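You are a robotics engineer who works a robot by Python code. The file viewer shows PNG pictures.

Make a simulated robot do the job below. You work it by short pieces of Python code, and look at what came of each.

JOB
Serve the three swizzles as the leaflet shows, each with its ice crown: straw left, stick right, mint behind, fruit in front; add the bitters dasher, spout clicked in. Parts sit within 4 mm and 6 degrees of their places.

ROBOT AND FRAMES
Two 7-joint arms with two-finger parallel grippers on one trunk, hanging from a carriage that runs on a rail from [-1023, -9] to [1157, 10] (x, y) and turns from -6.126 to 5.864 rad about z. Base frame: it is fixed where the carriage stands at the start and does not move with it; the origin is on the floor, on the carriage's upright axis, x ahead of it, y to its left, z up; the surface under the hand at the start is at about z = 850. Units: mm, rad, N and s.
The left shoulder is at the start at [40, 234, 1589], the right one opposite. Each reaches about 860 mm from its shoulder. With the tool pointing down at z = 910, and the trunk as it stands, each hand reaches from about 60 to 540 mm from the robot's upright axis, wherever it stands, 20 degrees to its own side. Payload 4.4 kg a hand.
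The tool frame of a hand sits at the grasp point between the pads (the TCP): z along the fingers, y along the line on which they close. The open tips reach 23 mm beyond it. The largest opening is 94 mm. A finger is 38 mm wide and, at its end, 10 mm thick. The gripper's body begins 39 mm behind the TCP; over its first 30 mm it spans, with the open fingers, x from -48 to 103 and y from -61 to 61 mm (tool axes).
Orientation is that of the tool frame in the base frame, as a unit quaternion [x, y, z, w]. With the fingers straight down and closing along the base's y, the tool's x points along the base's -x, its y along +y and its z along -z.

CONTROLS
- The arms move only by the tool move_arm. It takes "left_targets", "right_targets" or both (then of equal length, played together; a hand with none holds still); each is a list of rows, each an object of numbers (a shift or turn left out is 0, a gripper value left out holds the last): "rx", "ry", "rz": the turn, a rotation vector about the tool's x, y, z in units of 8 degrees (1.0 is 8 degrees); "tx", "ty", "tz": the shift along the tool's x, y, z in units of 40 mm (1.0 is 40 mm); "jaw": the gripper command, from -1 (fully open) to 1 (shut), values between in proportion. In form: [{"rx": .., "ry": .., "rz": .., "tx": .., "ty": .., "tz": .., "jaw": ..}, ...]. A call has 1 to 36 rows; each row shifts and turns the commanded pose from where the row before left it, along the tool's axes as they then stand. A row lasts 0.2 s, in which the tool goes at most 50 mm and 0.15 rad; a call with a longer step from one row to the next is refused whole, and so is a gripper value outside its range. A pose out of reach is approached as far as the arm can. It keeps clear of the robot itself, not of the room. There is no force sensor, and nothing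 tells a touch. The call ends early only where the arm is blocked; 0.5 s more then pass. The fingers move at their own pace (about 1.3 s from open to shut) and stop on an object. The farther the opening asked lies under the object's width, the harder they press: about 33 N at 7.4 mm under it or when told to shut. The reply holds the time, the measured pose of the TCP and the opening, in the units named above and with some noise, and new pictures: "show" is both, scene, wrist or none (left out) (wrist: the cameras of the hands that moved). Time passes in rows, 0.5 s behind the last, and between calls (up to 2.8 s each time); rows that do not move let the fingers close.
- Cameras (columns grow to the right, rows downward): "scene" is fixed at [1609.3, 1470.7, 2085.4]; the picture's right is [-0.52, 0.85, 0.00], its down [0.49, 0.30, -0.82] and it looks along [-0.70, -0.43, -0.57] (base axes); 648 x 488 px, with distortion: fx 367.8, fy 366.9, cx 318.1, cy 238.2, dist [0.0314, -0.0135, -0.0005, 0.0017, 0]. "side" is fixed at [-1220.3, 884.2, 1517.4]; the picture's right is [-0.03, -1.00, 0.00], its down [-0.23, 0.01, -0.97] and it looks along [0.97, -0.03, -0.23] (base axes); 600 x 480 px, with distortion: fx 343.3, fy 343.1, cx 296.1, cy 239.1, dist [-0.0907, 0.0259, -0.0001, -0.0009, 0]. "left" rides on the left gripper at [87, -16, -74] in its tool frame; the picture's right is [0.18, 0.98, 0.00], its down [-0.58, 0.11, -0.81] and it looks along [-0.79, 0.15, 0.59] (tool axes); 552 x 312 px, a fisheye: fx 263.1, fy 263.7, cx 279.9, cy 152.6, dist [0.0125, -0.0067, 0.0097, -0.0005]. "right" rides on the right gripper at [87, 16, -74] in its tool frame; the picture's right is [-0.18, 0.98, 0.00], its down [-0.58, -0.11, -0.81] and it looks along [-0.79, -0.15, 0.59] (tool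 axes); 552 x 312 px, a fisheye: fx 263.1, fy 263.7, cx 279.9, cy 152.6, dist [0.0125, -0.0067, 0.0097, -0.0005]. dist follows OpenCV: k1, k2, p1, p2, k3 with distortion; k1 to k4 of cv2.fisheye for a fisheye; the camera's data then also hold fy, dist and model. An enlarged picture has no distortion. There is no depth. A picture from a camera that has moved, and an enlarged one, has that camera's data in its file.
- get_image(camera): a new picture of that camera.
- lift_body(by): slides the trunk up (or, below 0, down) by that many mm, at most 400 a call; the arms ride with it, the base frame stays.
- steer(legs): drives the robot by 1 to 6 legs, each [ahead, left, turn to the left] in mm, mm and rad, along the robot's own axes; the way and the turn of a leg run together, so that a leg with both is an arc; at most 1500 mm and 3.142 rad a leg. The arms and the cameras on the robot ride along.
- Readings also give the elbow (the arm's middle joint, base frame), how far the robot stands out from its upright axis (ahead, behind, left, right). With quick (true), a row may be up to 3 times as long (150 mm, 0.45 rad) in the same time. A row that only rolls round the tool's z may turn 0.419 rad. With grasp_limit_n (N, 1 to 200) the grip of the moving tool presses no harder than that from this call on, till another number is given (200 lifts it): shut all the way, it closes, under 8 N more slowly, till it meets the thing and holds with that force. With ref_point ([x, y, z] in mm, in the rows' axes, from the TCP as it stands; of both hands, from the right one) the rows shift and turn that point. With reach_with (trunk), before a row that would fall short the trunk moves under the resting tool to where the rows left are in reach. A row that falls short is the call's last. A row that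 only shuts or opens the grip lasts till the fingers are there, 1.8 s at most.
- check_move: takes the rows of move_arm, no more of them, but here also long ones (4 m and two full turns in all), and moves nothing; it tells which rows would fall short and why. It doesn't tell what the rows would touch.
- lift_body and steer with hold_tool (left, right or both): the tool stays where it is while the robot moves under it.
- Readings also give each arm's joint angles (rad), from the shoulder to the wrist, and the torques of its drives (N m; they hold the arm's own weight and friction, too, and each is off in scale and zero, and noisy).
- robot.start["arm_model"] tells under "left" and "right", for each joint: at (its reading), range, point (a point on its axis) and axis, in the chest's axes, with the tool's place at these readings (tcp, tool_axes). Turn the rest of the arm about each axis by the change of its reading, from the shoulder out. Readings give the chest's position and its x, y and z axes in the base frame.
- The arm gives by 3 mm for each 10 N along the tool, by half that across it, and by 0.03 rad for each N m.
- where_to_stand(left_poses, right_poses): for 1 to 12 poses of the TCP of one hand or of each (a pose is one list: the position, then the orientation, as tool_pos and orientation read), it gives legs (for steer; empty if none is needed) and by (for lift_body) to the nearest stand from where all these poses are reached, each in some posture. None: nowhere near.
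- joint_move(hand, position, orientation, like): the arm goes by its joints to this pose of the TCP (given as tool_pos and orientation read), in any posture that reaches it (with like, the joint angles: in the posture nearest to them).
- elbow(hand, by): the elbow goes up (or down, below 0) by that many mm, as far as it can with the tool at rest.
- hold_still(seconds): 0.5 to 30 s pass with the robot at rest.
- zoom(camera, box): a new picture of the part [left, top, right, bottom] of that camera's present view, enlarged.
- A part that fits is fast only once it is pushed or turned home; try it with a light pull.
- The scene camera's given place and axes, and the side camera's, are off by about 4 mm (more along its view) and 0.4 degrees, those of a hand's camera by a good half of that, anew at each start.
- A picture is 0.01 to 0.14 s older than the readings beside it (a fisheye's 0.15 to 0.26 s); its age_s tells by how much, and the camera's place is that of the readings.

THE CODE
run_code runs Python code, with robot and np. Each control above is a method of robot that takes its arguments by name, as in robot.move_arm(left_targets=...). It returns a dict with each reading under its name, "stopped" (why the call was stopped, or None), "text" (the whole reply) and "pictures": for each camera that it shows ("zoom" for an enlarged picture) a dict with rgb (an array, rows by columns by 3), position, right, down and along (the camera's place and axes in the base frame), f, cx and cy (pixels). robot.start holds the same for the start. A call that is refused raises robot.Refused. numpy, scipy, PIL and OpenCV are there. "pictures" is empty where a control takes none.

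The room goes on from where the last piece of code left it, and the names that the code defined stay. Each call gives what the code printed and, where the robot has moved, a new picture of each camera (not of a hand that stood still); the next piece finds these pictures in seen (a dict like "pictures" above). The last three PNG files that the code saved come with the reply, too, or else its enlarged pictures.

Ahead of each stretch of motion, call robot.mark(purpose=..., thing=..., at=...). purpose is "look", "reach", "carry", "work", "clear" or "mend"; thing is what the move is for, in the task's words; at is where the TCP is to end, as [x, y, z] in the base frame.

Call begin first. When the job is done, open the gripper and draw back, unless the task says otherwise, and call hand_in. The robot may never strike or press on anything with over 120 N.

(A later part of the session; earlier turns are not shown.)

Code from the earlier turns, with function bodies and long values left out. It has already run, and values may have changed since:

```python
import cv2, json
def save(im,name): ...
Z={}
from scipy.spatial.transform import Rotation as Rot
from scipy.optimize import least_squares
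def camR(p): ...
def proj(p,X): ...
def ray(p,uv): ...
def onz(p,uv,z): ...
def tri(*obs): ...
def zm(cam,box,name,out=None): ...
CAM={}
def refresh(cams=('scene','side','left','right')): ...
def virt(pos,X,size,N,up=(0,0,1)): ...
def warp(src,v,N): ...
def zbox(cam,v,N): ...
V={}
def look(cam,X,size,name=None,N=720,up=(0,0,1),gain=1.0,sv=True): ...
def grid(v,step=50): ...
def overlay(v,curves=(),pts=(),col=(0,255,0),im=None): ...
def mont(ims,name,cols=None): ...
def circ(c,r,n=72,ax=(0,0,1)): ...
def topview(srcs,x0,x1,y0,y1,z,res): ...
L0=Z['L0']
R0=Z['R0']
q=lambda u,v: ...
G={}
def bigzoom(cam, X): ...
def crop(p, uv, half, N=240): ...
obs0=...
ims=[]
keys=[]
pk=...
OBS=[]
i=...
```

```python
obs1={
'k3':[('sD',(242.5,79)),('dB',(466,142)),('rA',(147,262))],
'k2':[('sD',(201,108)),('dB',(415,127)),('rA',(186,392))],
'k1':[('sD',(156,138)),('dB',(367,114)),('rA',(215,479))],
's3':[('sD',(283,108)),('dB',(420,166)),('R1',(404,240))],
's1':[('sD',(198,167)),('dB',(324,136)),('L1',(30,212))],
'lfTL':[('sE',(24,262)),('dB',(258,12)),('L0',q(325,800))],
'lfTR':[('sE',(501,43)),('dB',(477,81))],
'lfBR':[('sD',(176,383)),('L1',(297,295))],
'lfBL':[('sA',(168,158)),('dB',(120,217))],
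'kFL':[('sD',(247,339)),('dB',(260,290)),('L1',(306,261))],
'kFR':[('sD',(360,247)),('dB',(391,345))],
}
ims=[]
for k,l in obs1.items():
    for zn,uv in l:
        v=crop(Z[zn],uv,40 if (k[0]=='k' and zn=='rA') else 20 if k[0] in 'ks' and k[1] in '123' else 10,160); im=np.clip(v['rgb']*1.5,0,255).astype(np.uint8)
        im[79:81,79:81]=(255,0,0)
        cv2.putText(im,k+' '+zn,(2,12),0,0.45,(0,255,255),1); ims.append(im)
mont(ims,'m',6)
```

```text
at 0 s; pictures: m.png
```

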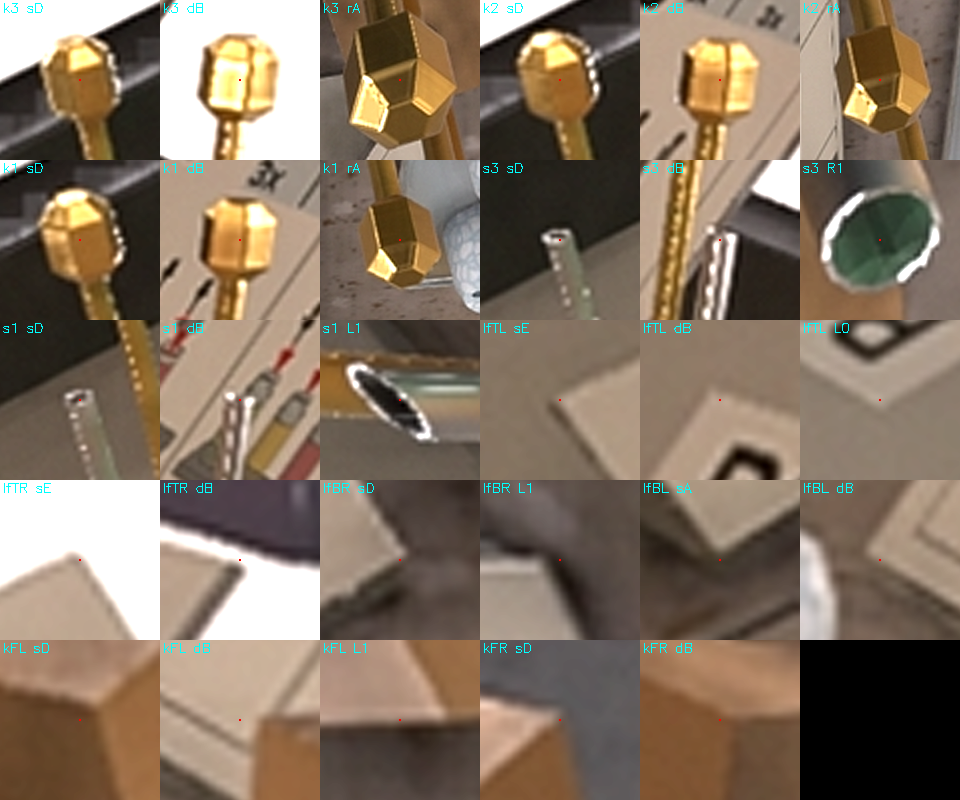

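```python
pk1=[(80,77),(78,77),(79,81),(77,77),(78,78),(83,80),(80,76),(79,77),(80,83),(77,76),(82,72),(81,82),(79,76),(79,77),(70,82),(78,80),(75,67),(81,89),(74,71),(72,82),(85,73),(66,79),(80,73),(66,72),(96,65),(98,76),(125,80),(79,70),(87,75)]
i=0
for k,l in obs1.items():
    for zn,uv in l:
        half=40 if (k[0]=='k' and zn=='rA') else 20 if k[0] in 'ks' and k[1] in '123' else 10
        OBS.append((k,Z[zn],np.array(uv)+(np.array(pk1[i])-79.5)*half/80)); i+=1
OBS+= [('bot',Z['sA'],np.array([213,142.])),('bot',Z['dA'],np.array([260,146.]))]
cams=['scene','side','left','right']
def adj(p,d):
    # d: 3 shift (camera axes, mm), 3 turn (camera axes, deg)
    R=camR(p); q=dict(p); q['position']=np.array(p['position'])+R.T@d[:3]
    Rn=(R.T@Rot.from_rotvec(np.radians(d[3:])).as_matrix()).T
    q['right'],q['down'],q['along']=Rn; return q
names=sorted(set(o[0] for o in OBS))
X0=np.array([tri(*[(p,u) for k,p,u in OBS if k==n])[0] for n in names])
sig={'scene':[4,4,8,.3,.3,.3],'side':[4,4,8,.3,.3,.3],'left':[2,2,3,.2,.2,.2],'right':[2,2,3,.2,.2,.2]}
def res(x):
    D={c:x[6*i:6*i+6] for i,c in enumerate(cams)}; X=x[24:].reshape(-1,3); r=[]
    for k,p,u in OBS:
        r+=list((proj(adj(p,D[p['cam']]),X[names.index(k)])[0]-u)/0.6)
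    for c in cams: r+=list(D[c]/sig[c])
    return np.array(r)
s=least_squares(res,np.r_[np.zeros(24),X0.ravel()],loss='soft_l1')
DC={c:s.x[6*i:6*i+6] for i,c in enumerate(cams)}
for c in cams: print(c,DC[c])
PT={n:x for n,x in zip(names,s.x[24:].reshape(-1,3))}
r=res(s.x)[:2*len(OBS)].reshape(-1,2)*.6
for n in names: print(n,PT[n],[ (p['cam'],e.round(1).tolist()) for (k,p,u),e in zip(OBS,r) if k==n])
```

```text
scene [-0.25 -1.04 -1.2   0.05 -0.21 -0.21]
side [ 1.31  0.01 -3.53  0.19  0.08  0.22]
left [ 0.05 -0.43  1.62  0.21 -0.17 -0.22]
right [ 0.3   0.31 -0.68 -0.01 -0.07  0.24]
bBL [598.64 -63.38 877.79] [('scene', [-0.3, 0.1]), ('left', [0.1, -0.3]), ('right', [0.1, 0.1])]
bBR [449.31 -60.45 877.11] [('side', [0.2, 0.2]), ('right', [0.1, 0.1])]
bFL [601.6   86.23 877.51] [('scene', [0.0, -0.2]), ('side', [-0.1, 0.5]), ('left', [0.1, -0.1]), ('right', [0.0, 0.3])]
bFR [451.89  89.07 877.32] [('scene', [-0.0, 0.0]), ('side', [0.2, -0.0]), ('left', [0.2, 0.0])]
bh [585.08  11.29 877.69] [('scene', [0.1, -0.2]), ('left', [0.2, 0.0]), ('right', [-0.2, 0.1])]
bot [1067.7   -85.83  945.27] [('scene', [0.2, 0.4]), ('side', [0.5, -0.9])]
k1 [ 580.32 -231.25 1096.09] [('scene', [0.2, -0.2]), ('side', [-0.4, 0.2]), ('right', [-0.1, 0.1])]
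k2 [ 521.57 -243.55 1096.12] [('scene', [0.1, -0.2]), ('side', [-0.1, 0.4]), ('right', [-0.0, 0.1])]
k3 [ 462.85 -256.06 1096.26] [('scene', [-0.1, 0.2]), ('side', [0.1, -0.2]), ('right', [0.0, -0.0])]
kFL [ 593.74 -154.36  910.47] [('scene', [-0.3, -0.4]), ('side', [0.2, 0.1]), ('left', [0.6, -0.1])]
kFR [ 427.67 -188.65  910.99] [('scene', [0.2, 0.5]), ('side', [0.2, -0.4])]
lfBL [1055.25 -221.91  856.02] [('scene', [-0.0, -0.1]), ('side', [-0.1, 0.1])]
lfBR [ 634.87 -225.16  856.24] [('scene', [0.4, 0.2]), ('left', [-0.4, 0.3])]
lfTL [1056.49 -372.2  1115.91] [('scene', [-0.0, -0.2]), ('side', [0.0, 0.7]), ('left', [0.2, 0.6])]
lfTR [ 636.71 -375.75 1115.52] [('scene', [0.0, 0.1]), ('side', [0.1, -0.1])]
s1 [ 575.42 -187.85 1075.79] [('scene', [0.0, 0.3]), ('side', [-0.1, -0.1]), ('left', [-0.1, -0.0])]
s3 [ 458.4  -213.08 1075.82] [('scene', [-0.5, -0.2]), ('side', [-0.1, 0.1]), ('right', [0.0, -0.1])]
tBL [1026.48   62.33  871.66] [('scene', [-0.2, -0.1]), ('side', [-0.6, -0.1]), ('left', [-0.1, -0.2])]
tBR [655.68 -21.37 870.68] [('scene', [-0.5, 0.1]), ('left', [-0.3, 0.2]), ('right', [0.4, -0.5])]
tFL [1000.25  178.98  871.46] [('scene', [0.0, 0.1]), ('side', [0.1, -0.3]), ('left', [-0.0, -0.1])]
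tFR [629.46  94.87 871.18] [('scene', [0.4, -0.2]), ('side', [-0.3, -0.1]), ('left', [-0.8, 0.4]), ('right', [-0.2, -0.2])]
at 0 s; pictures: none, as the robot has not moved
```

```python
RAW={}
def refresh(cams=('scene','side','left','right'),n=1):
    for c in cams:
        ps=[robot.get_image(camera=c)['pictures'][c] for i in range(n if c in('left','right') else 1)]
        p=dict(ps[-1]); p['cam']=c
        for k in ('position','right','down','along'): p[k]=np.mean([q[k] for q in ps],0)
        RAW[c]=p; CAM[c]=adj(p,DC[c])
refresh(n=4)
ps=[robot.get_image(camera='left')['pictures']['left'] for i in range(4)]
for p in ps: print(p['position'],p['along'].round(4)*1000)
from scipy.ndimage import map_coordinates, gaussian_filter
def edges(v,P,T=None,rng=6,sign=0,ch=None,sm=1.0):
    """P: Nx3 curve samples (ordered). Find strongest edge along image normal. returns uv, normal, strength"""
    uv=proj(v,P); t=np.gradient(uv,axis=0); t/=np.linalg.norm(t,axis=1)[:,None]+1e-9; n=np.stack([t[:,1],-t[:,0]],1)
    im=gaussian_filter(v['rgb'].astype(float),(sm,sm,0))
    s=np.arange(-rng,rng+.01,.25)
    Q=uv[:,None,:]+s[None,:,None]*n[:,None,:]
    prof=np.stack([map_coordinates(im[...,c],[Q[...,1],Q[...,0]],order=1,mode='nearest') for c in range(3)],-1)
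    g=np.gradient(prof,.25,axis=1)
    if ch is not None: g=(g@np.array(ch,float))[...,None]
    m=np.linalg.norm(g,axis=2) if sign==0 else sign*g.mean(2)
    i=m.argmax(1); st=m[np.arange(len(i)),i]; st[(i==0)|(i==len(s)-1)]=0
    return uv+s[i][:,None]*n,n,st
def fit(model,x0,views,rngs=(10,5,3),sign=0,prior=None,ch=None,sm=1.0,minst=0.5,verbose=True):
    """model(x,v)-> list of Nx3 curves"""
    x=np.array(x0,float)
    for rg in rngs:
        E=[[edges(v,c,rng=rg,sign=sign,ch=ch,sm=sm) for c in model(x,v)] for v in views]
        def r(xx):
            o=[]
            for v,Ev in zip(views,E):
                for c,(u,n,st) in zip(model(xx,v),Ev):
                    w=(st>minst)*np.minimum(1,st/max(1e-6,np.percentile(st,60)))
                    o.append(((proj(v,c)-u)*n).sum(1)*w)
            if prior is not None: o.append(np.atleast_1d(prior(xx)))
            return np.concatenate(o)
        s=least_squares(r,x,loss='cauchy',f_scale=max(0.7,rg/5)); x=s.x
    if verbose: print('fit',x,'medres',np.median(np.abs(s.fun)).round(2))
    return x
ex=(PT['tFL']-PT['tFR']+PT['tBL']-PT['tBR']);ex[2]=0;ex/=np.linalg.norm(ex); ey=np.array([-ex[1],ex[0],0]); print(ex,np.degrees(np.arctan2(ex[1],ex[0])))
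W0=[np.array(w) for w in ([970,97,871.3],[872,76,871.3],[774,54,871.3],[685,34,871.3])]
ims=[];WELL=[]
for w,r0 in zip(W0,(30,30,30,23)):
    vs=[look(c,w,90,N=360,gain=1.6) for c in ('left','scene')]
    x=fit(lambda x,v:[circ([x[0],x[1],871.3],x[2])],[w[0],w[1],r0],vs,rngs=(14,8,4),sm=1.5)
    WELL.append(x)
    ims+=[overlay(v,[circ([x[0],x[1],871.3],x[2])]) for v in vs]
mont(ims,'m',4)
```

```text
[ 520.2  123.1 1339.9] [ 792.4  149.  -591.5]
[ 520.2  123.1 1339.9] [ 792.4  149.  -591.5]
[ 520.2  123.1 1339.9] [ 792.4  149.  -591.5]
[ 520.2  123.1 1339.9] [ 792.4  149.  -591.5]
[0.98 0.22 0.  ] 12.750783359207782
fit [967.1   99.52  31.07] medres 0.35
fit [869.42  77.41  31.06] medres 0.3
fit [771.76  55.34  31.1 ] medres 0.28
fit [683.42  35.34  21.31] medres 0.25
at 0 s; pictures: m.png
```

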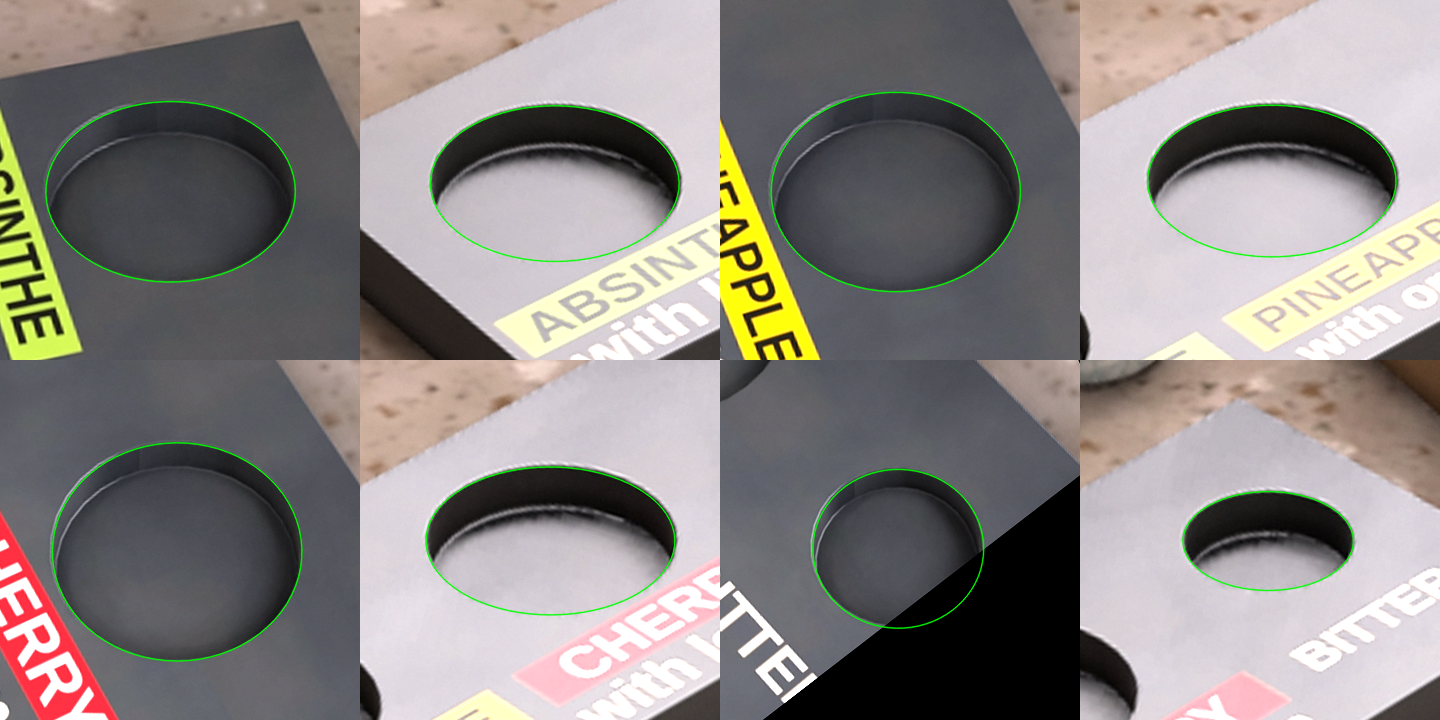

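```python
def sil(v,c0,r0,c1,r1,n=20):
    c0=np.array(c0,float);c1=np.array(c1,float);a=c1-c0;a/=np.linalg.norm(a)
    out=[]
    for sg in (1,-1):
        L=[]
        for t in np.linspace(0,1,n):
            c=c0+(c1-c0)*t;r=r0+(r1-r0)*t
            d=v['position']-c; d=d-a*(d@a); D=np.linalg.norm(d); d/=D; e=np.cross(a,d)
            L.append(c+r*(d*r/D+sg*e*np.sqrt(max(0,1-(r/D)**2))))
        out.append(np.array(L))
    return out
GL0={'green':[1128,18],'yellow':[1146,-94],'red':[1166,125]}
ims=[]
for k,g in GL0.items():
    for c in ('scene','side'):
        v=look(c,[g[0],g[1],926],190,name=k+c,N=480,gain=1.5,sv=False)
        ims.append(overlay(v,[circ([*g,1001],30),circ([*g,851],29)]))
mont(ims[0::2]+ims[1::2],'m',3)
```

```text
at 0 s; pictures: m.png
```

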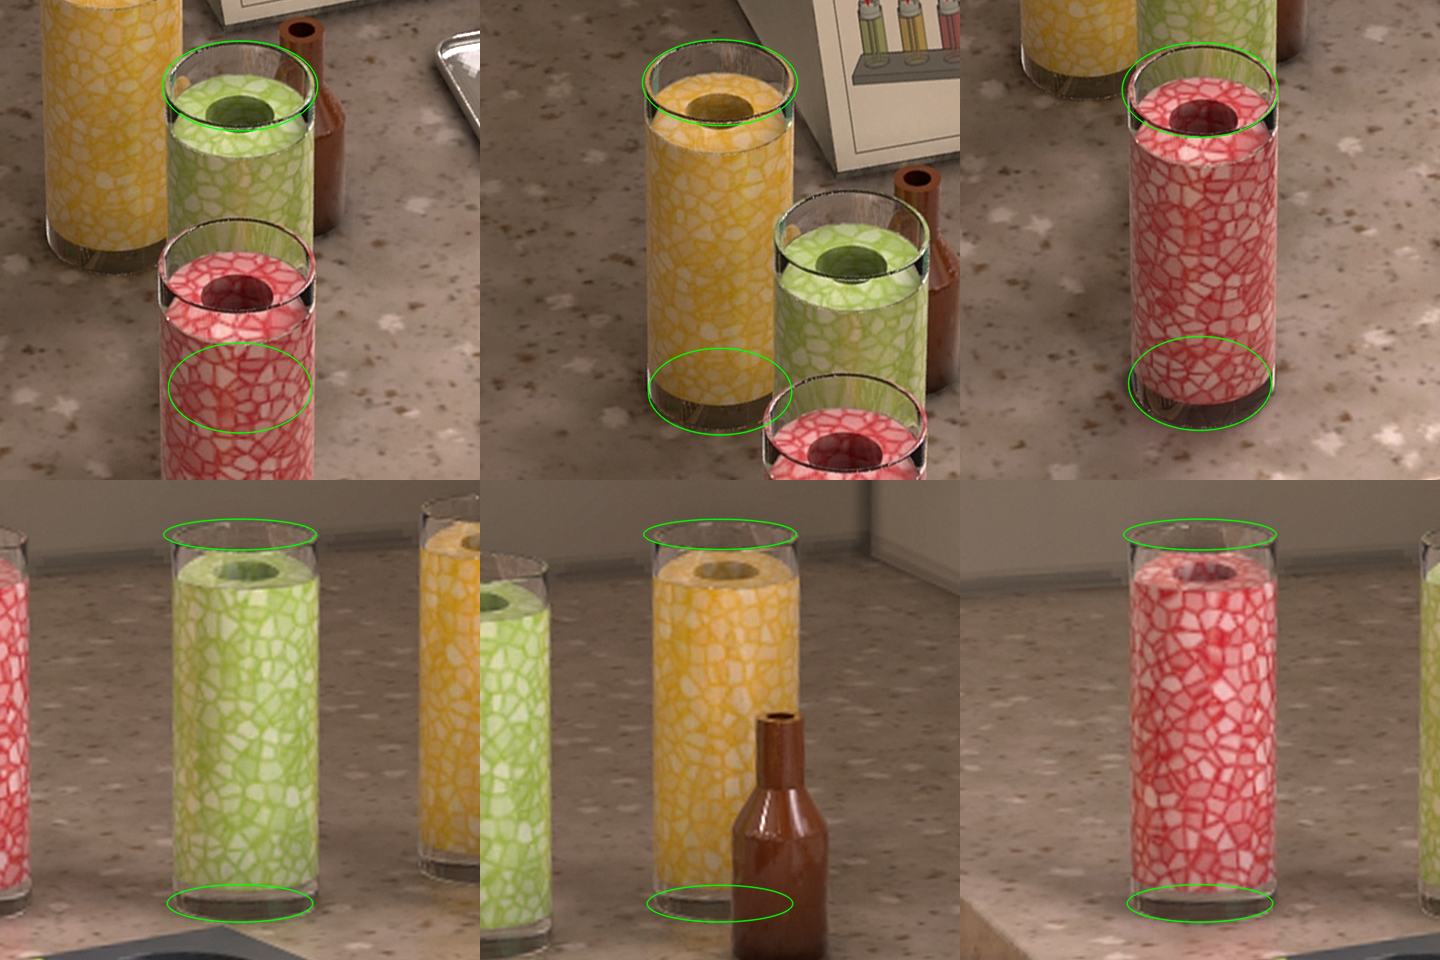

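```python
GL={}
for k,g in GL0.items():
    vs=[V[k+'scene'],V[k+'side']]
    zr={'green':(950,980),'yellow':(945,980),'red':(870,940)}[k]
    x=fit(lambda x,v:sil(v,[x[0],x[1],zr[0]],x[2],[x[0],x[1],zr[1]],x[2]),[g[0]-.5,g[1]-2,28.8],vs,rngs=(6,4,3))
    GL[k]=x
ims=[]
for c in ('scene','side'):
    g=GL['red'];v=look(c,[g[0],g[1],990],80,N=480,gain=1.5)
    ims.append(overlay(v,[circ([g[0],g[1],1001],29),circ([g[0],g[1],986],13.5)]))
for c in ('scene','side'):
    v=look(c,[1067.7,-85.8,900],120,name='bot'+c,N=480,gain=1.8,sv=False)
    ims.append(overlay(v,[circ([1067.7,-85.8,945],9),circ([1067.7,-85.8,851],19)]))
mont(ims,'m',2)
```

```text
fit [1127.18   15.9    28.8 ] medres 0.36
fit [1145.4   -96.36   28.87] medres 0.24
fit [1165.74  124.23   27.76] medres 0.5
at 0 s; pictures: m.png
```

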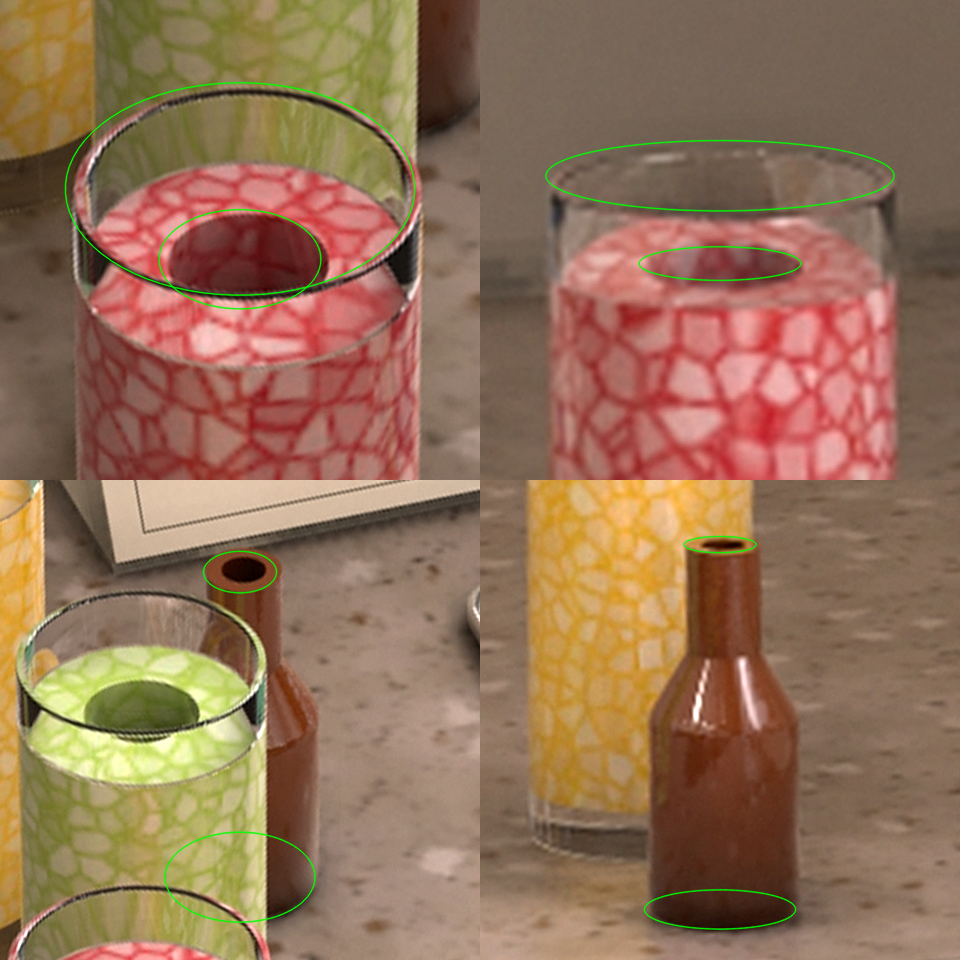

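```python
def zoomcover(cam,X,size,N):
    # enlargement that covers the wanted view; the box is grown when the view lies at the frame's edge
    c=CAM[cam]; v=virt(c['position'],X,size,N,(0,0,1)); H,W=c['rgb'].shape[:2]
    box=zbox(cam,v,N); return box
def look(cam,X,size,name=None,N=720,up=(0,0,1),gain=1.0,sv=False,box=None):
    c=CAM[cam]
    v=virt(c['position'],X,size,N,up)
    if box is None: box=zbox(cam,v,N)
    z=robot.zoom(camera=cam,box=box)['pictures']['zoom']
    z2=dict(z)
    for k in ('position','right','down','along'): z2[k]=c[k]
    v['rgb']=np.clip(warp(z2,v,N)*gain,0,255).astype(np.uint8); v['src']=z2; v['cam']=cam
    if name:
        V[name]=v
        if sv: save(v['rgb'],name+'.png')
    return v
CR0={1:[928,-106],2:[838,-108],3:[651,-99]}
for k in CR0: print(k,tri((adj(Z['sA' if k<3 else 'sB'],DC['scene']),{1:(365,70),2:(457,18),3:(240,196)}[k]),(adj(Z['dA'],DC['side']),{1:(342,215),2:(374,236),3:(424,288)}[k])))
```

```text
1 (array([ 926.2 , -128.66,  896.86]), array([0.73, 0.73]))
2 (array([ 841.23, -126.58,  896.03]), array([0.07, 0.07]))
3 (array([659.29, -94.23, 894.05]), array([0.97, 0.97]))
at 0 s; pictures: none, as the robot has not moved
```

```python
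CR0={1:[926,-128,896],2:[841,-126,896],3:[659,-94,894]}
ims=[]
v=look('left',[841,-126,880],80,'c2left',N=480,gain=1.3);ims.append(v['rgb'])
v=look('scene',[841,-126,880],80,'c2scene',N=480,gain=1.5);ims.append(v['rgb'])
v=look('side',[841,-126,880],80,'c2side',N=480,gain=1.5);ims.append(v['rgb'])
v=look('left',[659,-94,878],80,'c3left',N=480,gain=1.0,box=[125,0,165,75]);ims.append(v['rgb'])
v=look('scene',[659,-94,878],80,'c3scene',N=480,gain=1.2);ims.append(v['rgb'])
v=look('scene',[926,-128,880],80,'c1scene',N=480,gain=1.5);ims.append(v['rgb'])
mont(ims,'m',3)
```

```text
at 0 s; pictures: m.png
```

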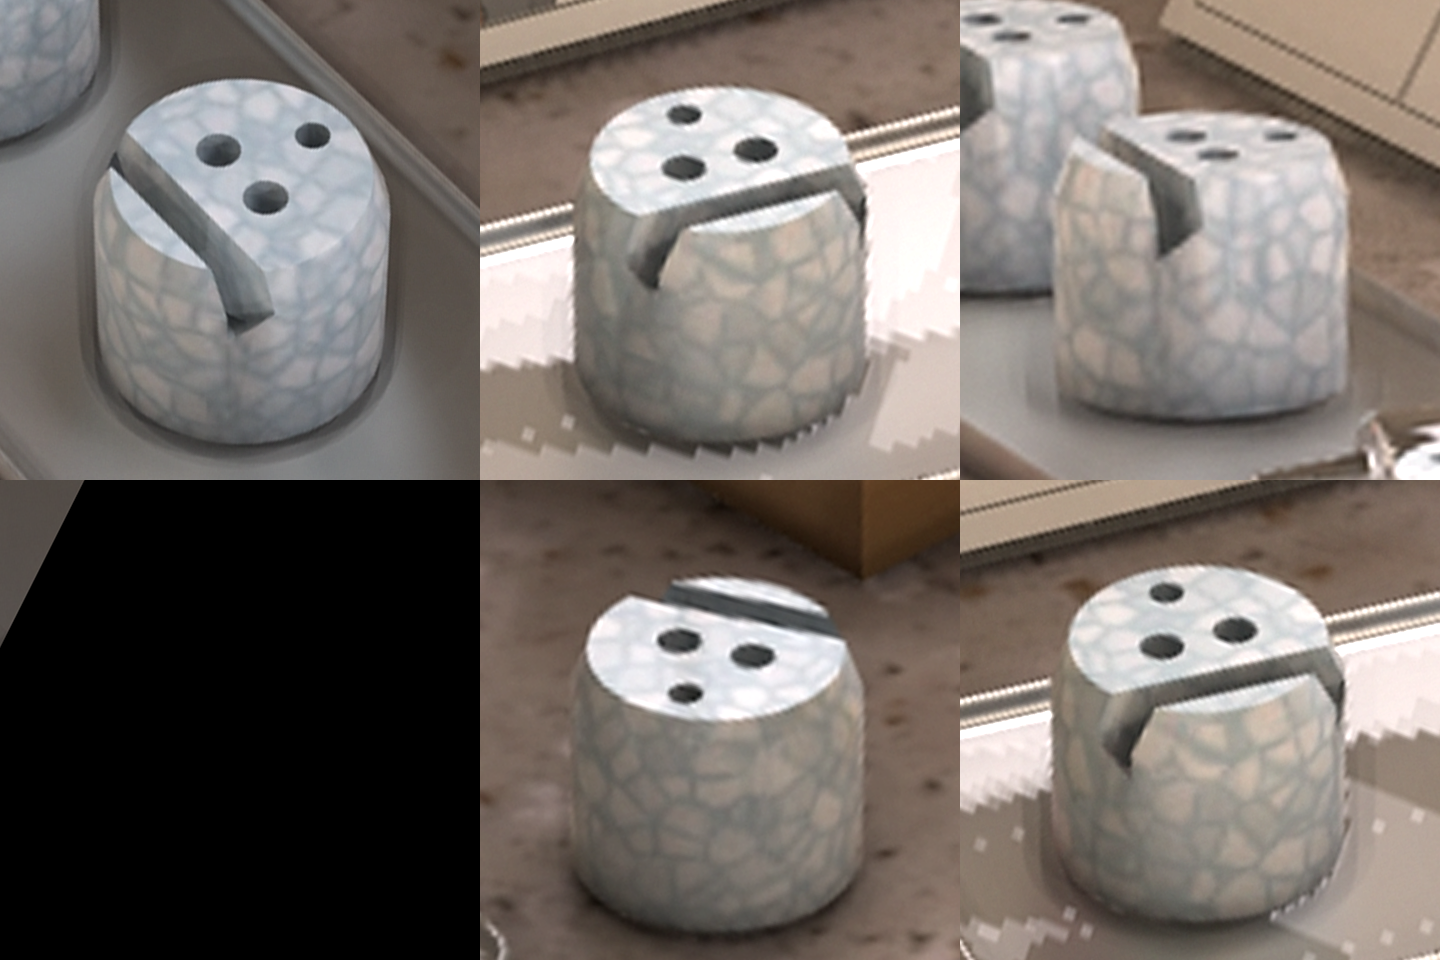

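```python
def Rz(a): 
    a=np.radians(a); return np.array([[np.cos(a),-np.sin(a),0],[np.sin(a),np.cos(a),0],[0,0,1]])
def seg(a,b,n=20): return np.linspace(np.array(a,float),np.array(b,float),n)
def arc(c,r,a0,a1,n=30):
    t=np.radians(np.linspace(a0,a1,n)); return np.array(c,float)+r*np.stack([np.cos(t),np.sin(t),0*t],1)
vl,vs_=V['c2left'],V['c2scene']
for n,a,b in [('L',(218,150),(204,167)),('R',(265,197),(275,150)),('M',(312,135),(204,114))]:
    print(n,*tri((vl,a),(vs_,b)))
def cm(x,v):
    cx,cy,zt,yaw,a,b,c,r1,r2,s1,s2,rt=x
    L=[circ([a,b,0],r1,24),circ([-a,b,0],r1,24),circ([0,-c,0],r2,24),seg([-16,s1,0],[16,s1,0]),seg([-11,s2,0],[11,s2,0]),arc([0,0,0],rt,-150,-30)]
    return [l@Rz(yaw).T+[cx,cy,zt] for l in L]
x=fit(cm,[841,-126.5,896,1,6.5,0,15,3.7,3,10,16,21.5],[vl,vs_],rngs=(9,6,4,3))
CM=x
mont([overlay(v,cm(x,v)+[circ([x[0],x[1],853],24.3),circ([x[0],x[1],886],24.3)]) for v in (vl,vs_,V['c2side'])],'m')
```

```text
L [ 847.34 -126.45  896.18] [0.04 0.04]
R [ 834.45 -126.12  896.06] [0.08 0.08]
M [ 840.49 -140.75  896.16] [0.03 0.03]
fit [ 840.95 -126.13  896.01   -1.6     6.5    -0.23   14.73    3.67    2.87    9.49   16.02   21.7 ] medres 0.26
at 0 s; pictures: m.png
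```

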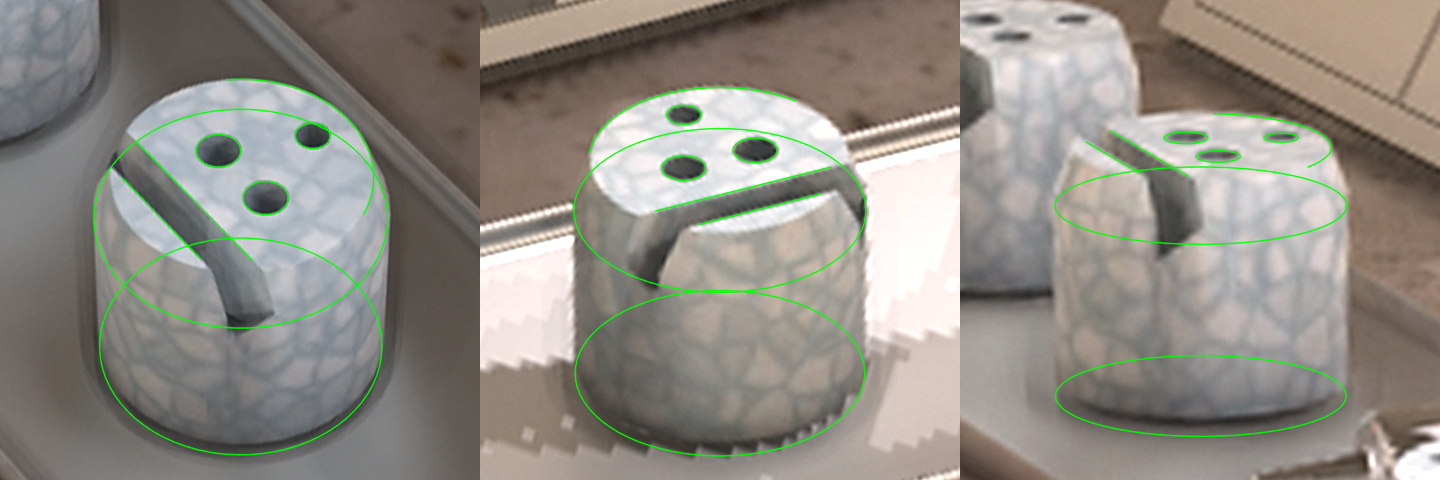

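```python
def crown_curves(cx,cy,zt,yaw):
    L=[circ([6.5,0,0],3.67,24),circ([-6.5,0,0],3.67,24),circ([0,-14.5,0],2.87,24),seg([-16,9.72,0],[16,9.72,0]),seg([-11,16.25,0],[11,16.25,0]),arc([0,0,0],21.8,-170,-10)]
    return [l@Rz(yaw).T+[cx,cy,zt] for l in L]
CR={}
CR[2]=fit(lambda x,v:crown_curves(*x),[841,-126.3,896,-1.6],[vl,vs_],rngs=(4,3))
look('side',[926,-128,880],80,'c1side',N=480,gain=1.5);look('right',[926,-128,880],80,'c1right',N=480,gain=1.5);look('side',[659,-94,880],80,'c3side',N=480,gain=1.3)
x=fit(lambda x,v:crown_curves(x[0],x[1],896,x[2]),[926,-128.5,-1.6],[V['c1scene']],rngs=(9,6,4,3));CR[1]=np.array([x[0],x[1],896,x[2]])
v3=look('left',[659,-94,878],80,'c3left',N=480,gain=1.0,box=[60,0,160,120])
a=onz(V['c3scene'],(198,160),894);b=onz(V['c3scene'],(272,175),894);m=onz(V['c3scene'],(205,212),894);print(a,b,m)
c=(a+b)/2;yaw=np.degrees(np.arctan2(*(c-m)[[1,0]]))-90
CR[3]=fit(lambda x,v:crown_curves(*x),[c[0],c[1],894,yaw],[V['c3scene'],v3],rngs=(9,6,4,3))
mont([overlay(V[n],crown_curves(*CR[int(n[1])])+[circ([*CR[int(n[1])][:2],CR[int(n[1])][2]-42],24.3)]) for n in ('c1scene','c1side','c1right','c3scene','c3left','c3side')],'m',3)
```

```text
fit [ 840.94 -126.35  895.98   -1.61] medres 0.4
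fit [ 925.99 -128.64   -1.64] medres 0.3
[665.03 -97.33 894.  ] [656.91 -87.07 894.  ] [672.17 -83.28 894.  ]
fit [ 660.28  -93.16  893.16 -231.57] medres 0.34
at 0 s; pictures: m.png
```

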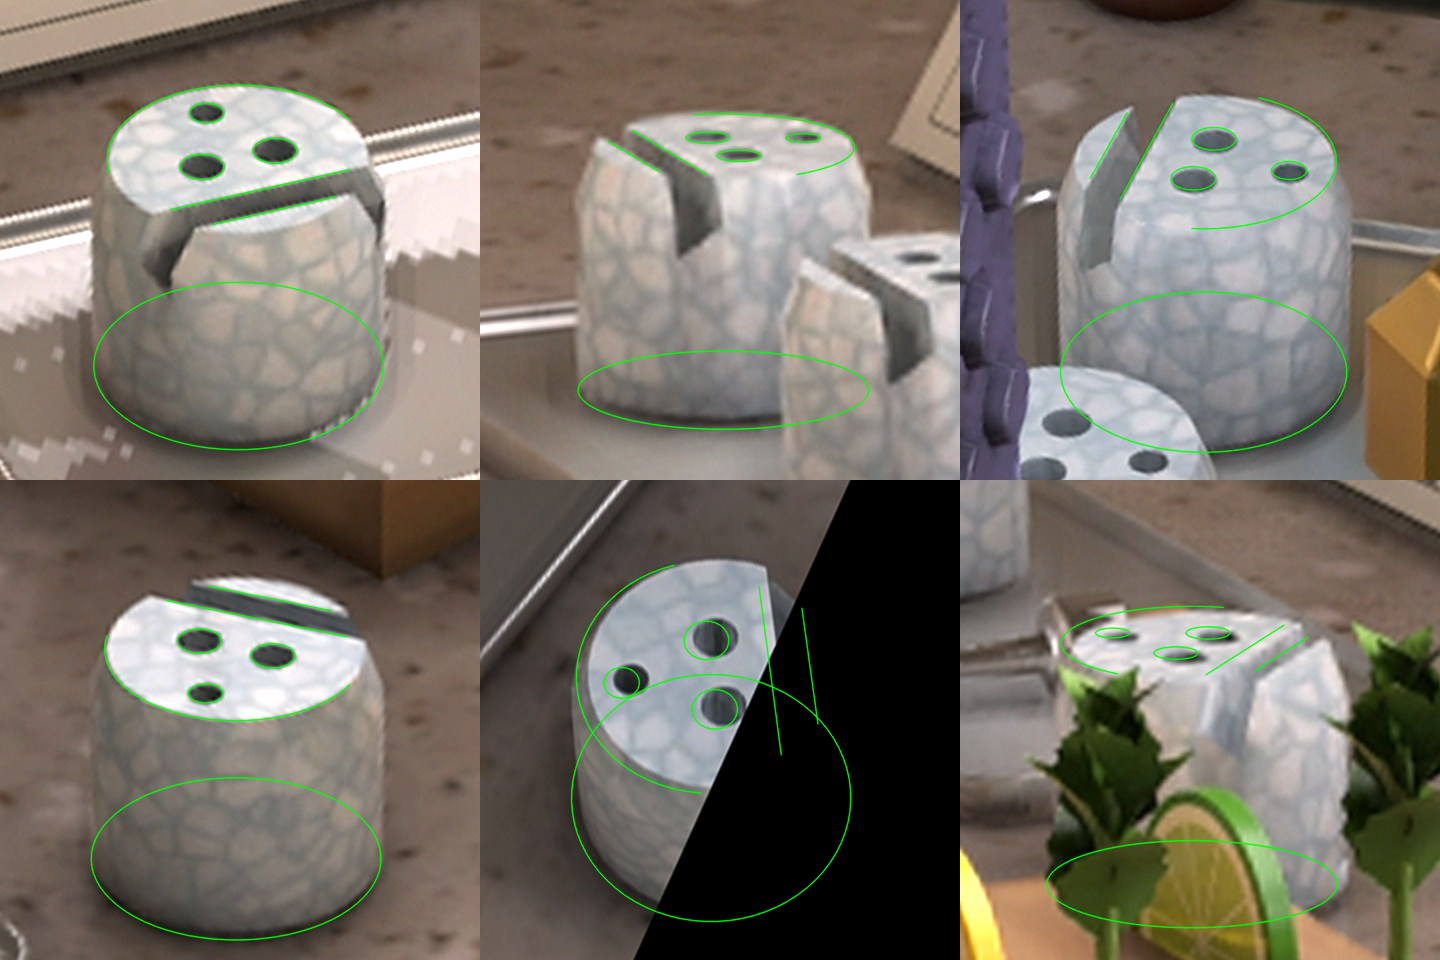

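```python
CR[3]=fit(lambda x,v:crown_curves(*x),[659.7,-94.5,892,128.4],[V['c3scene'],V['c3left'],V['c3side']],rngs=(6,4,3))
ims=[]
ims.append(look('side',[480,14,905],160,'mside',N=720,gain=1.5)['rgb'])
ims.append(look('scene',[520,14,905],160,'mscene',N=720,gain=1.3)['rgb'])
mont(ims,'m')
v=look('right',[520,14,895],190,'mright',N=800,gain=1.3,box=[400,0,530,170],sv=True)
v=look('left',[520,14,895],190,'mleft',N=800,gain=1.0,box=[0,0,70,110],sv=True)
```

```text
fit [659.53 -94.67 892.22 128.05] medres 0.64
at 0 s; pictures: m.png, mright.png, mleft.png
```

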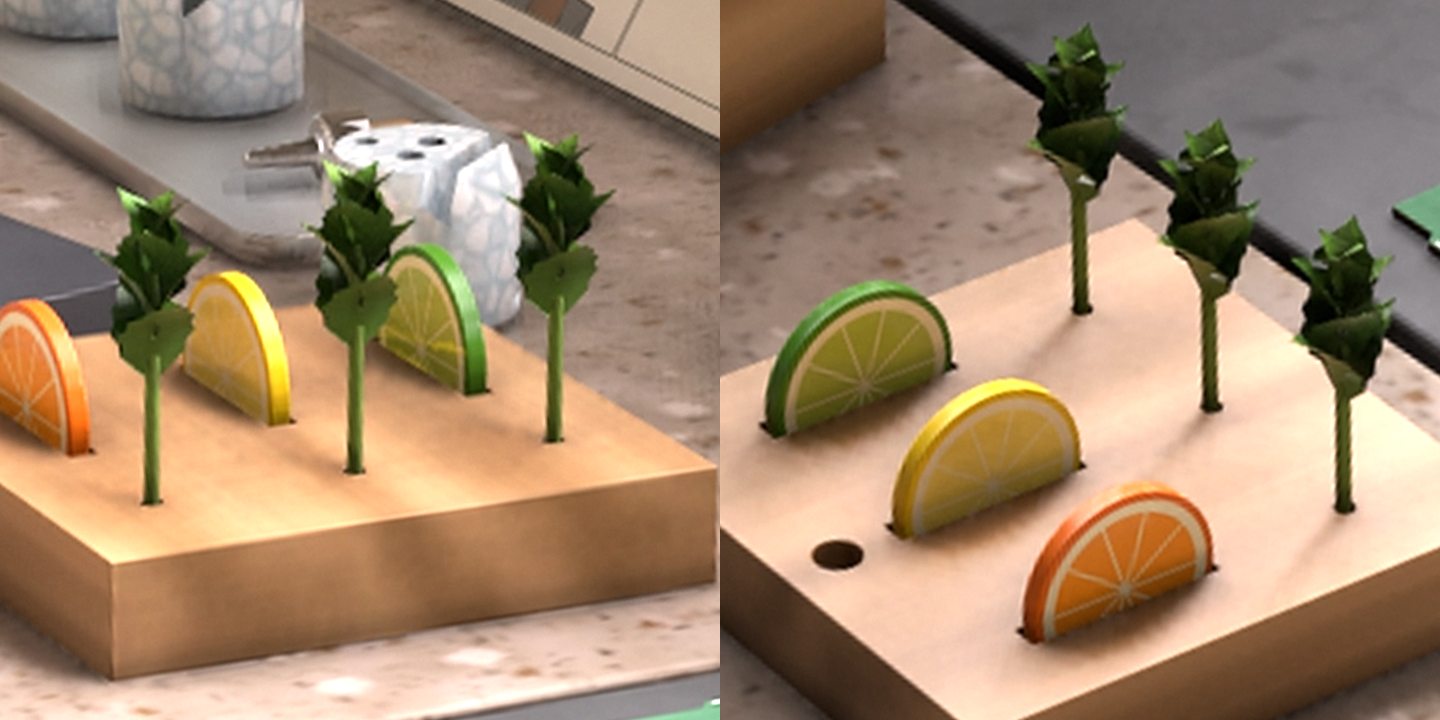

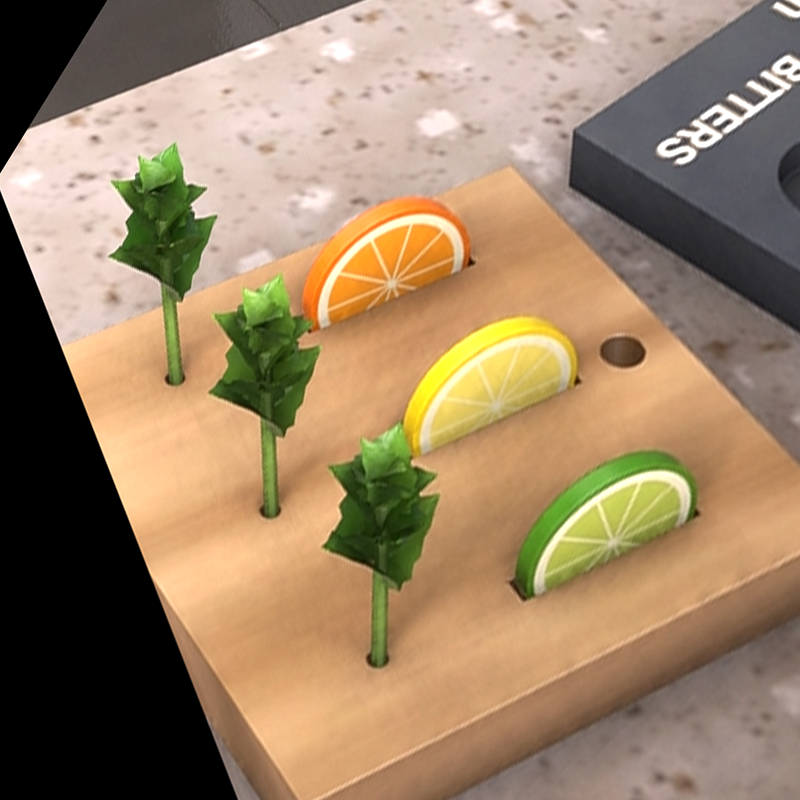

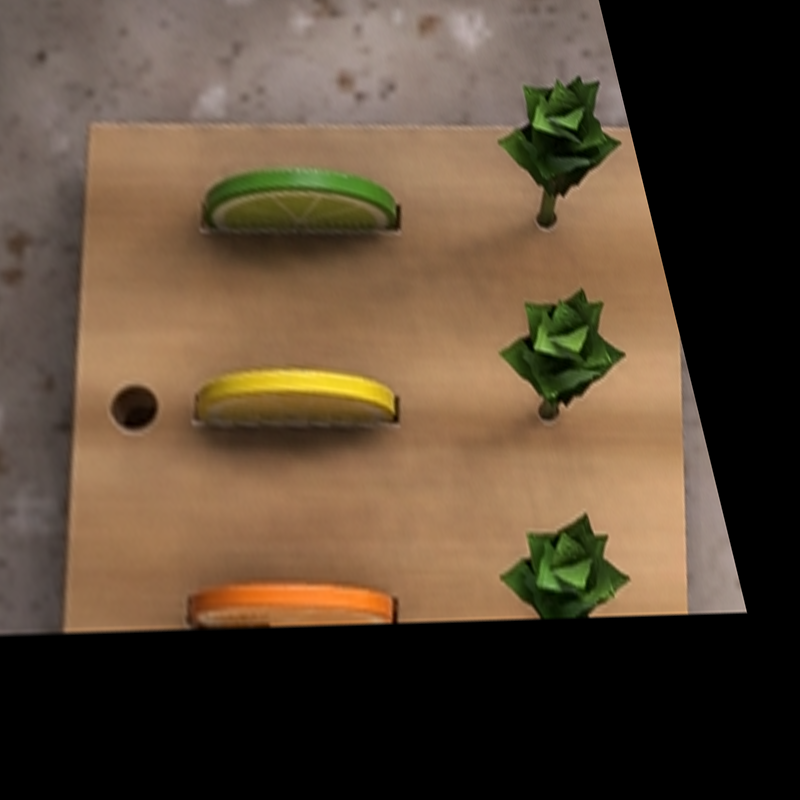

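```python
ms,md,mr,ml=V['mscene'],V['mside'],V['mright'],V['mleft']
for n,o in {
'mhole_a':[(ms,(362,311)),(md,(554,440)),(mr,(378,660)),(ml,(547,222))],
'mhole_b':[(ms,(491,408)),(md,(355,471)),(mr,(270,512)),(ml,(548,412))],
'mhole_c':[(ms,(625,509)),(md,(152,502)),(mr,(175,380))],
'stemtop_a':[(ms,(359,200)),(md,(555,300)),(mr,(381,560))],
'mtop_a':[(ms,(360,50)),(md,(555,148)),(mr,(385,450)),(ml,(562,100))],
'mtop_c':[(ms,(625,240)),(md,(150,200)),(mr,(158,168))],
'lime_c':[(ms,(145,383)),(md,(425,352))],
'orange_c':[(ms,(405,591)),(md,(28,412))],
}.items(): print(n,*tri(*o))
for n,uvs in {'lime':[(200,208),(402,204),(200,233),(402,234)],'lemon':[(194,398),(399,396),(192,425),(399,427)]}.items():
    print(n,[onz(ml,u,877.6) for u in uvs])
for n,u in {'lime':(612,543),'lemon':(497,406),'orange':(392,286)}.items(): print(n,onz(mr,u,880))
ims=[look('side',[515,-220,985],280,'rside',N=720,gain=1.6)['rgb'],look('scene',[515,-220,985],280,'rscene',N=720,gain=1.6)['rgb']]
mont(ims,'m')
mont([look(c,[760,-118,864],70,'sp'+c,N=480,gain=1.4)['rgb'] for c in ('left','scene','side')],'m2')
```

```text
mhole_a [482.22 -36.28 877.59] [0.47 0.37 0.51 0.23]
mhole_b [483.2   13.48 877.58] [0.56 0.25 0.24 0.27]
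mhole_c [484.09  63.57 877.53] [0.62 0.42 0.43]
stemtop_a [483.87 -35.59 910.03] [1.55 1.66 0.95]
mtop_a [483.57 -37.46 947.47] [1.78 1.36 1.12 2.25]
mtop_c [485.13  62.86 947.58] [0.83 0.24 0.85]
lime_c [543.35 -35.48 881.74] [0.25 0.25]
orange_c [545.67  64.91 881.13] [0.03 0.03]
lime [array([569.87, -40.76, 877.6 ]), array([518.75, -41.25, 877.6 ]), array([569.78, -34.1 , 877.6 ]), array([518.84, -33.26, 877.6 ])]
lemon [array([570.67,   8.76, 877.6 ]), array([520.07,   8.82, 877.6 ]), array([571.07,  15.6 , 877.6 ]), array([520.15,  16.68, 877.6 ])]
lime [545.1  -38.98 880.  ]
lemon [546.51  11.02 880.  ]
orange [546.96  60.61 880.  ]
at 0 s; pictures: m.png, m2.png
```

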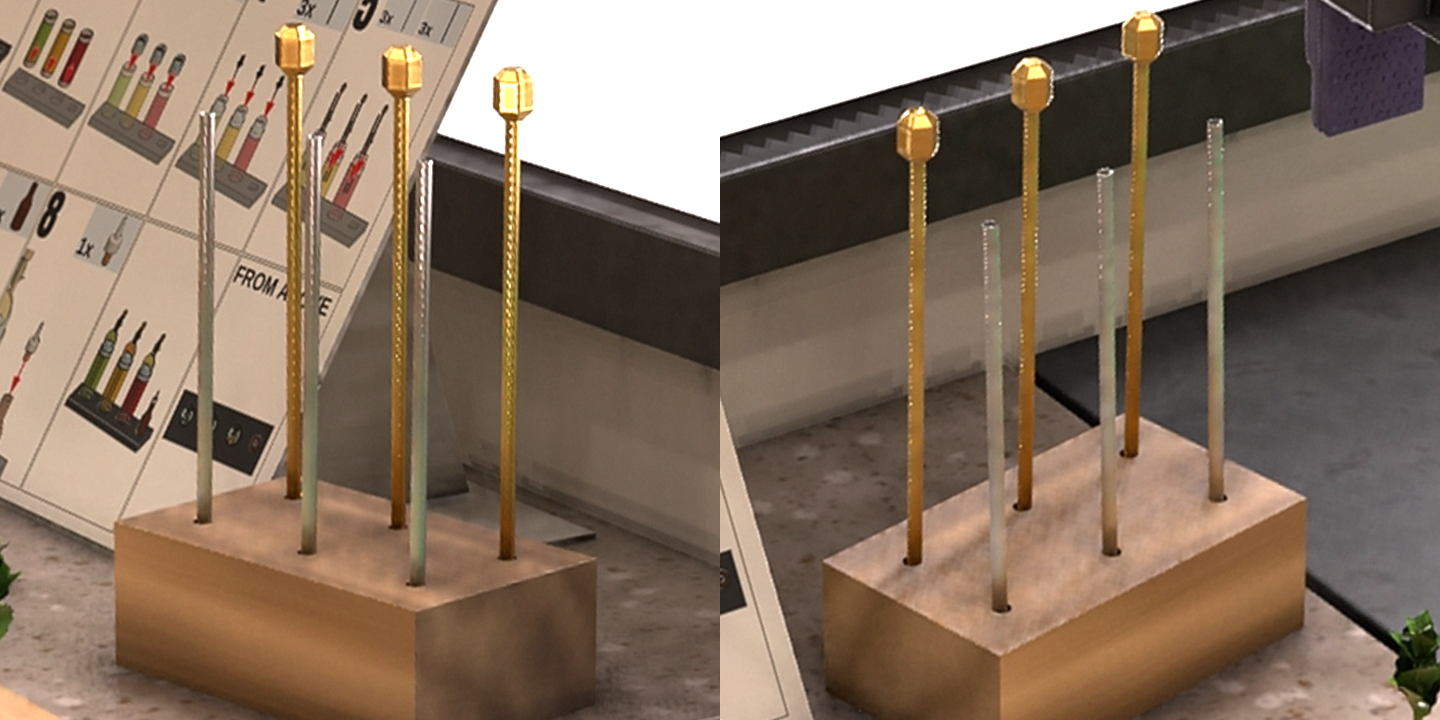

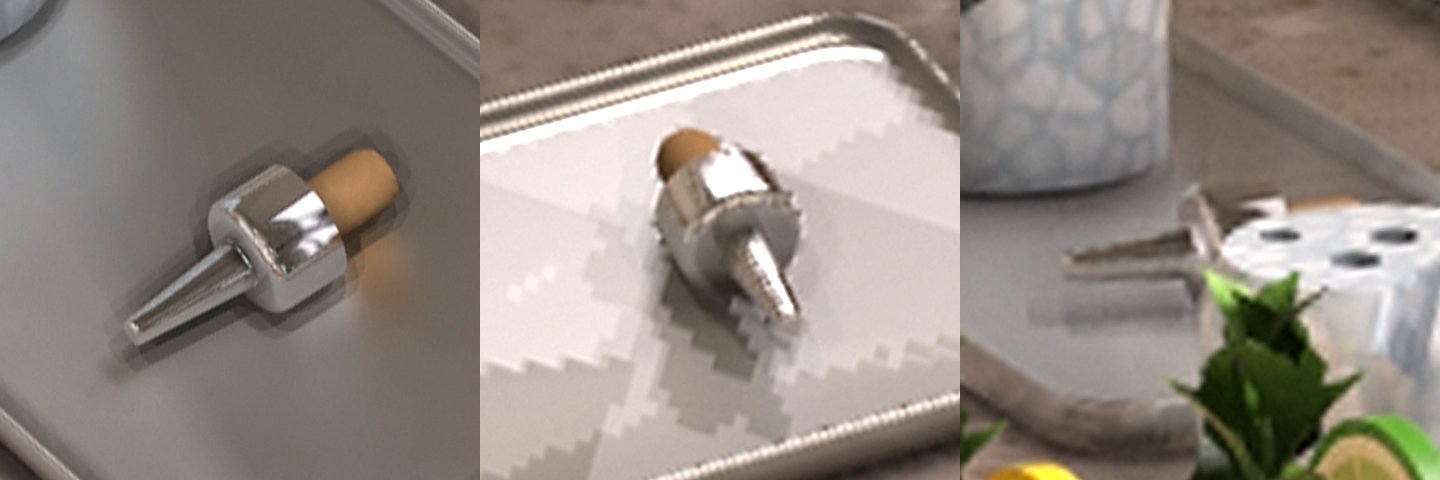

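```python
rs,rd=V['rscene'],V['rside']
ROD={}
guess={'straw1':((282,606),(203,519),(270,224),(207,114)),'straw2':((391,550),(307,550),(385,172),(317,135)),'straw3':((497,497),(416,582),(495,122),(425,161)),
'stick1':((193,561),(292,495),(198,165),(295,75)),'stick2':((303,506),(397,526),(311,115),(401,98)),'stick3':((410,453),(507,555),(422,65),(512,122))}
for k,g in guess.items():
    b=tri((rs,g[0]),(rd,g[1]))[0];t=tri((rs,g[2]),(rd,g[3]))[0]
    z0,z1=915,1070
    x=fit(lambda x,v:sil(v,[x[0],x[1],z0],x[4],[x[2],x[3],z1],x[4],40),[b[0],b[1],t[0],t[1],3],[rs,rd],rngs=(4,3,2),verbose=False)
    ROD[k]=x; print(k,b,t,x,'lean',np.degrees((x[2:4]-x[:2])/155))
sl,ss,sd=V['spleft'],V['spscene'],V['spside']
print(tri((sl,(133,332)),(ss,(308,320)),(sd,(107,267))))
def spc(x,v):
    c=np.array(x[:3]);a=np.array([np.cos(np.radians(x[3])),np.sin(np.radians(x[3])),0])
    return sil(v,c+a*2,x[4],c+a*10,x[4],10)+sil(v,c-a*3,x[5],c-a*11,x[5],10)+sil(v,c+a*18,x[6],c+a*34,x[7],12)
print(onz(sl,(385,173),865),onz(sl,(133,332),865))
```

```text
straw1 [ 574.21 -183.68  911.29] [ 575.55 -187.85 1075.32] [ 574.88 -184.67  575.36 -187.64    3.01] lean [ 0.18 -1.1 ]
straw2 [ 515.78 -196.16  911.24] [ 515.93 -200.99 1075.7 ] [ 516.14 -197.05  516.66 -199.76    3.04] lean [ 0.19 -1.  ]
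straw3 [ 457.18 -208.72  910.96] [ 457.55 -212.68 1075.57] [ 457.2  -209.32  458.   -212.19    3.  ] lean [ 0.3  -1.06]
stick1 [ 584.97 -231.84  911.12] [ 580.68 -230.92 1084.27] [ 583.99 -232.18  580.89 -231.06    2.89] lean [-1.15  0.41]
stick2 [ 525.95 -244.44  910.91] [ 522.26 -243.25 1084.16] [ 525.32 -244.26  522.12 -243.56    2.86] lean [-1.18  0.26]
stick3 [ 466.92 -257.04  911.36] [ 463.08 -255.51 1084.34] [ 466.42 -256.8   463.58 -255.9     2.9 ] lean [-1.05  0.33]
(array([760.14, -96.46, 862.68]), array([0.19, 0.18, 0.04]))
[ 752.73 -141.12  865.  ] [758.88 -95.19 865.  ]
at 0 s; pictures: none, as the robot has not moved
```

```python
st=robot.start
def pose(r,h):
    return np.array(r[h+'_tool_pos'],float),Rot.from_quat(r[h+'_orientation']).as_matrix()
def box3(p,R,x0,x1,y0,y1,z0,z1):
    c=np.array([[x,y,z] for x in (x0,x1) for y in (y0,y1) for z in (z0,z1)],float)@R.T+p
    return [c[[0,1,3,2,0]],c[[4,5,7,6,4]]]+[c[[i,i+4]] for i in range(4)]
ims=[]
for h in ('left','right'):
    p,R=pose(st,h)
    for c in ('scene','side'):
        v=look(c,p+[-20,0,70],260,h+c,N=640,gain=1.7)
        ims.append(overlay(v,box3(p,R,-19,19,47,57,-39,23)+box3(p,R,-19,19,-57,-47,-39,23)+box3(p,R,-48,103,-61,61,-69,-39)))
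mont(ims,'m',2)
```

```text
at 0 s; pictures: m.png
```

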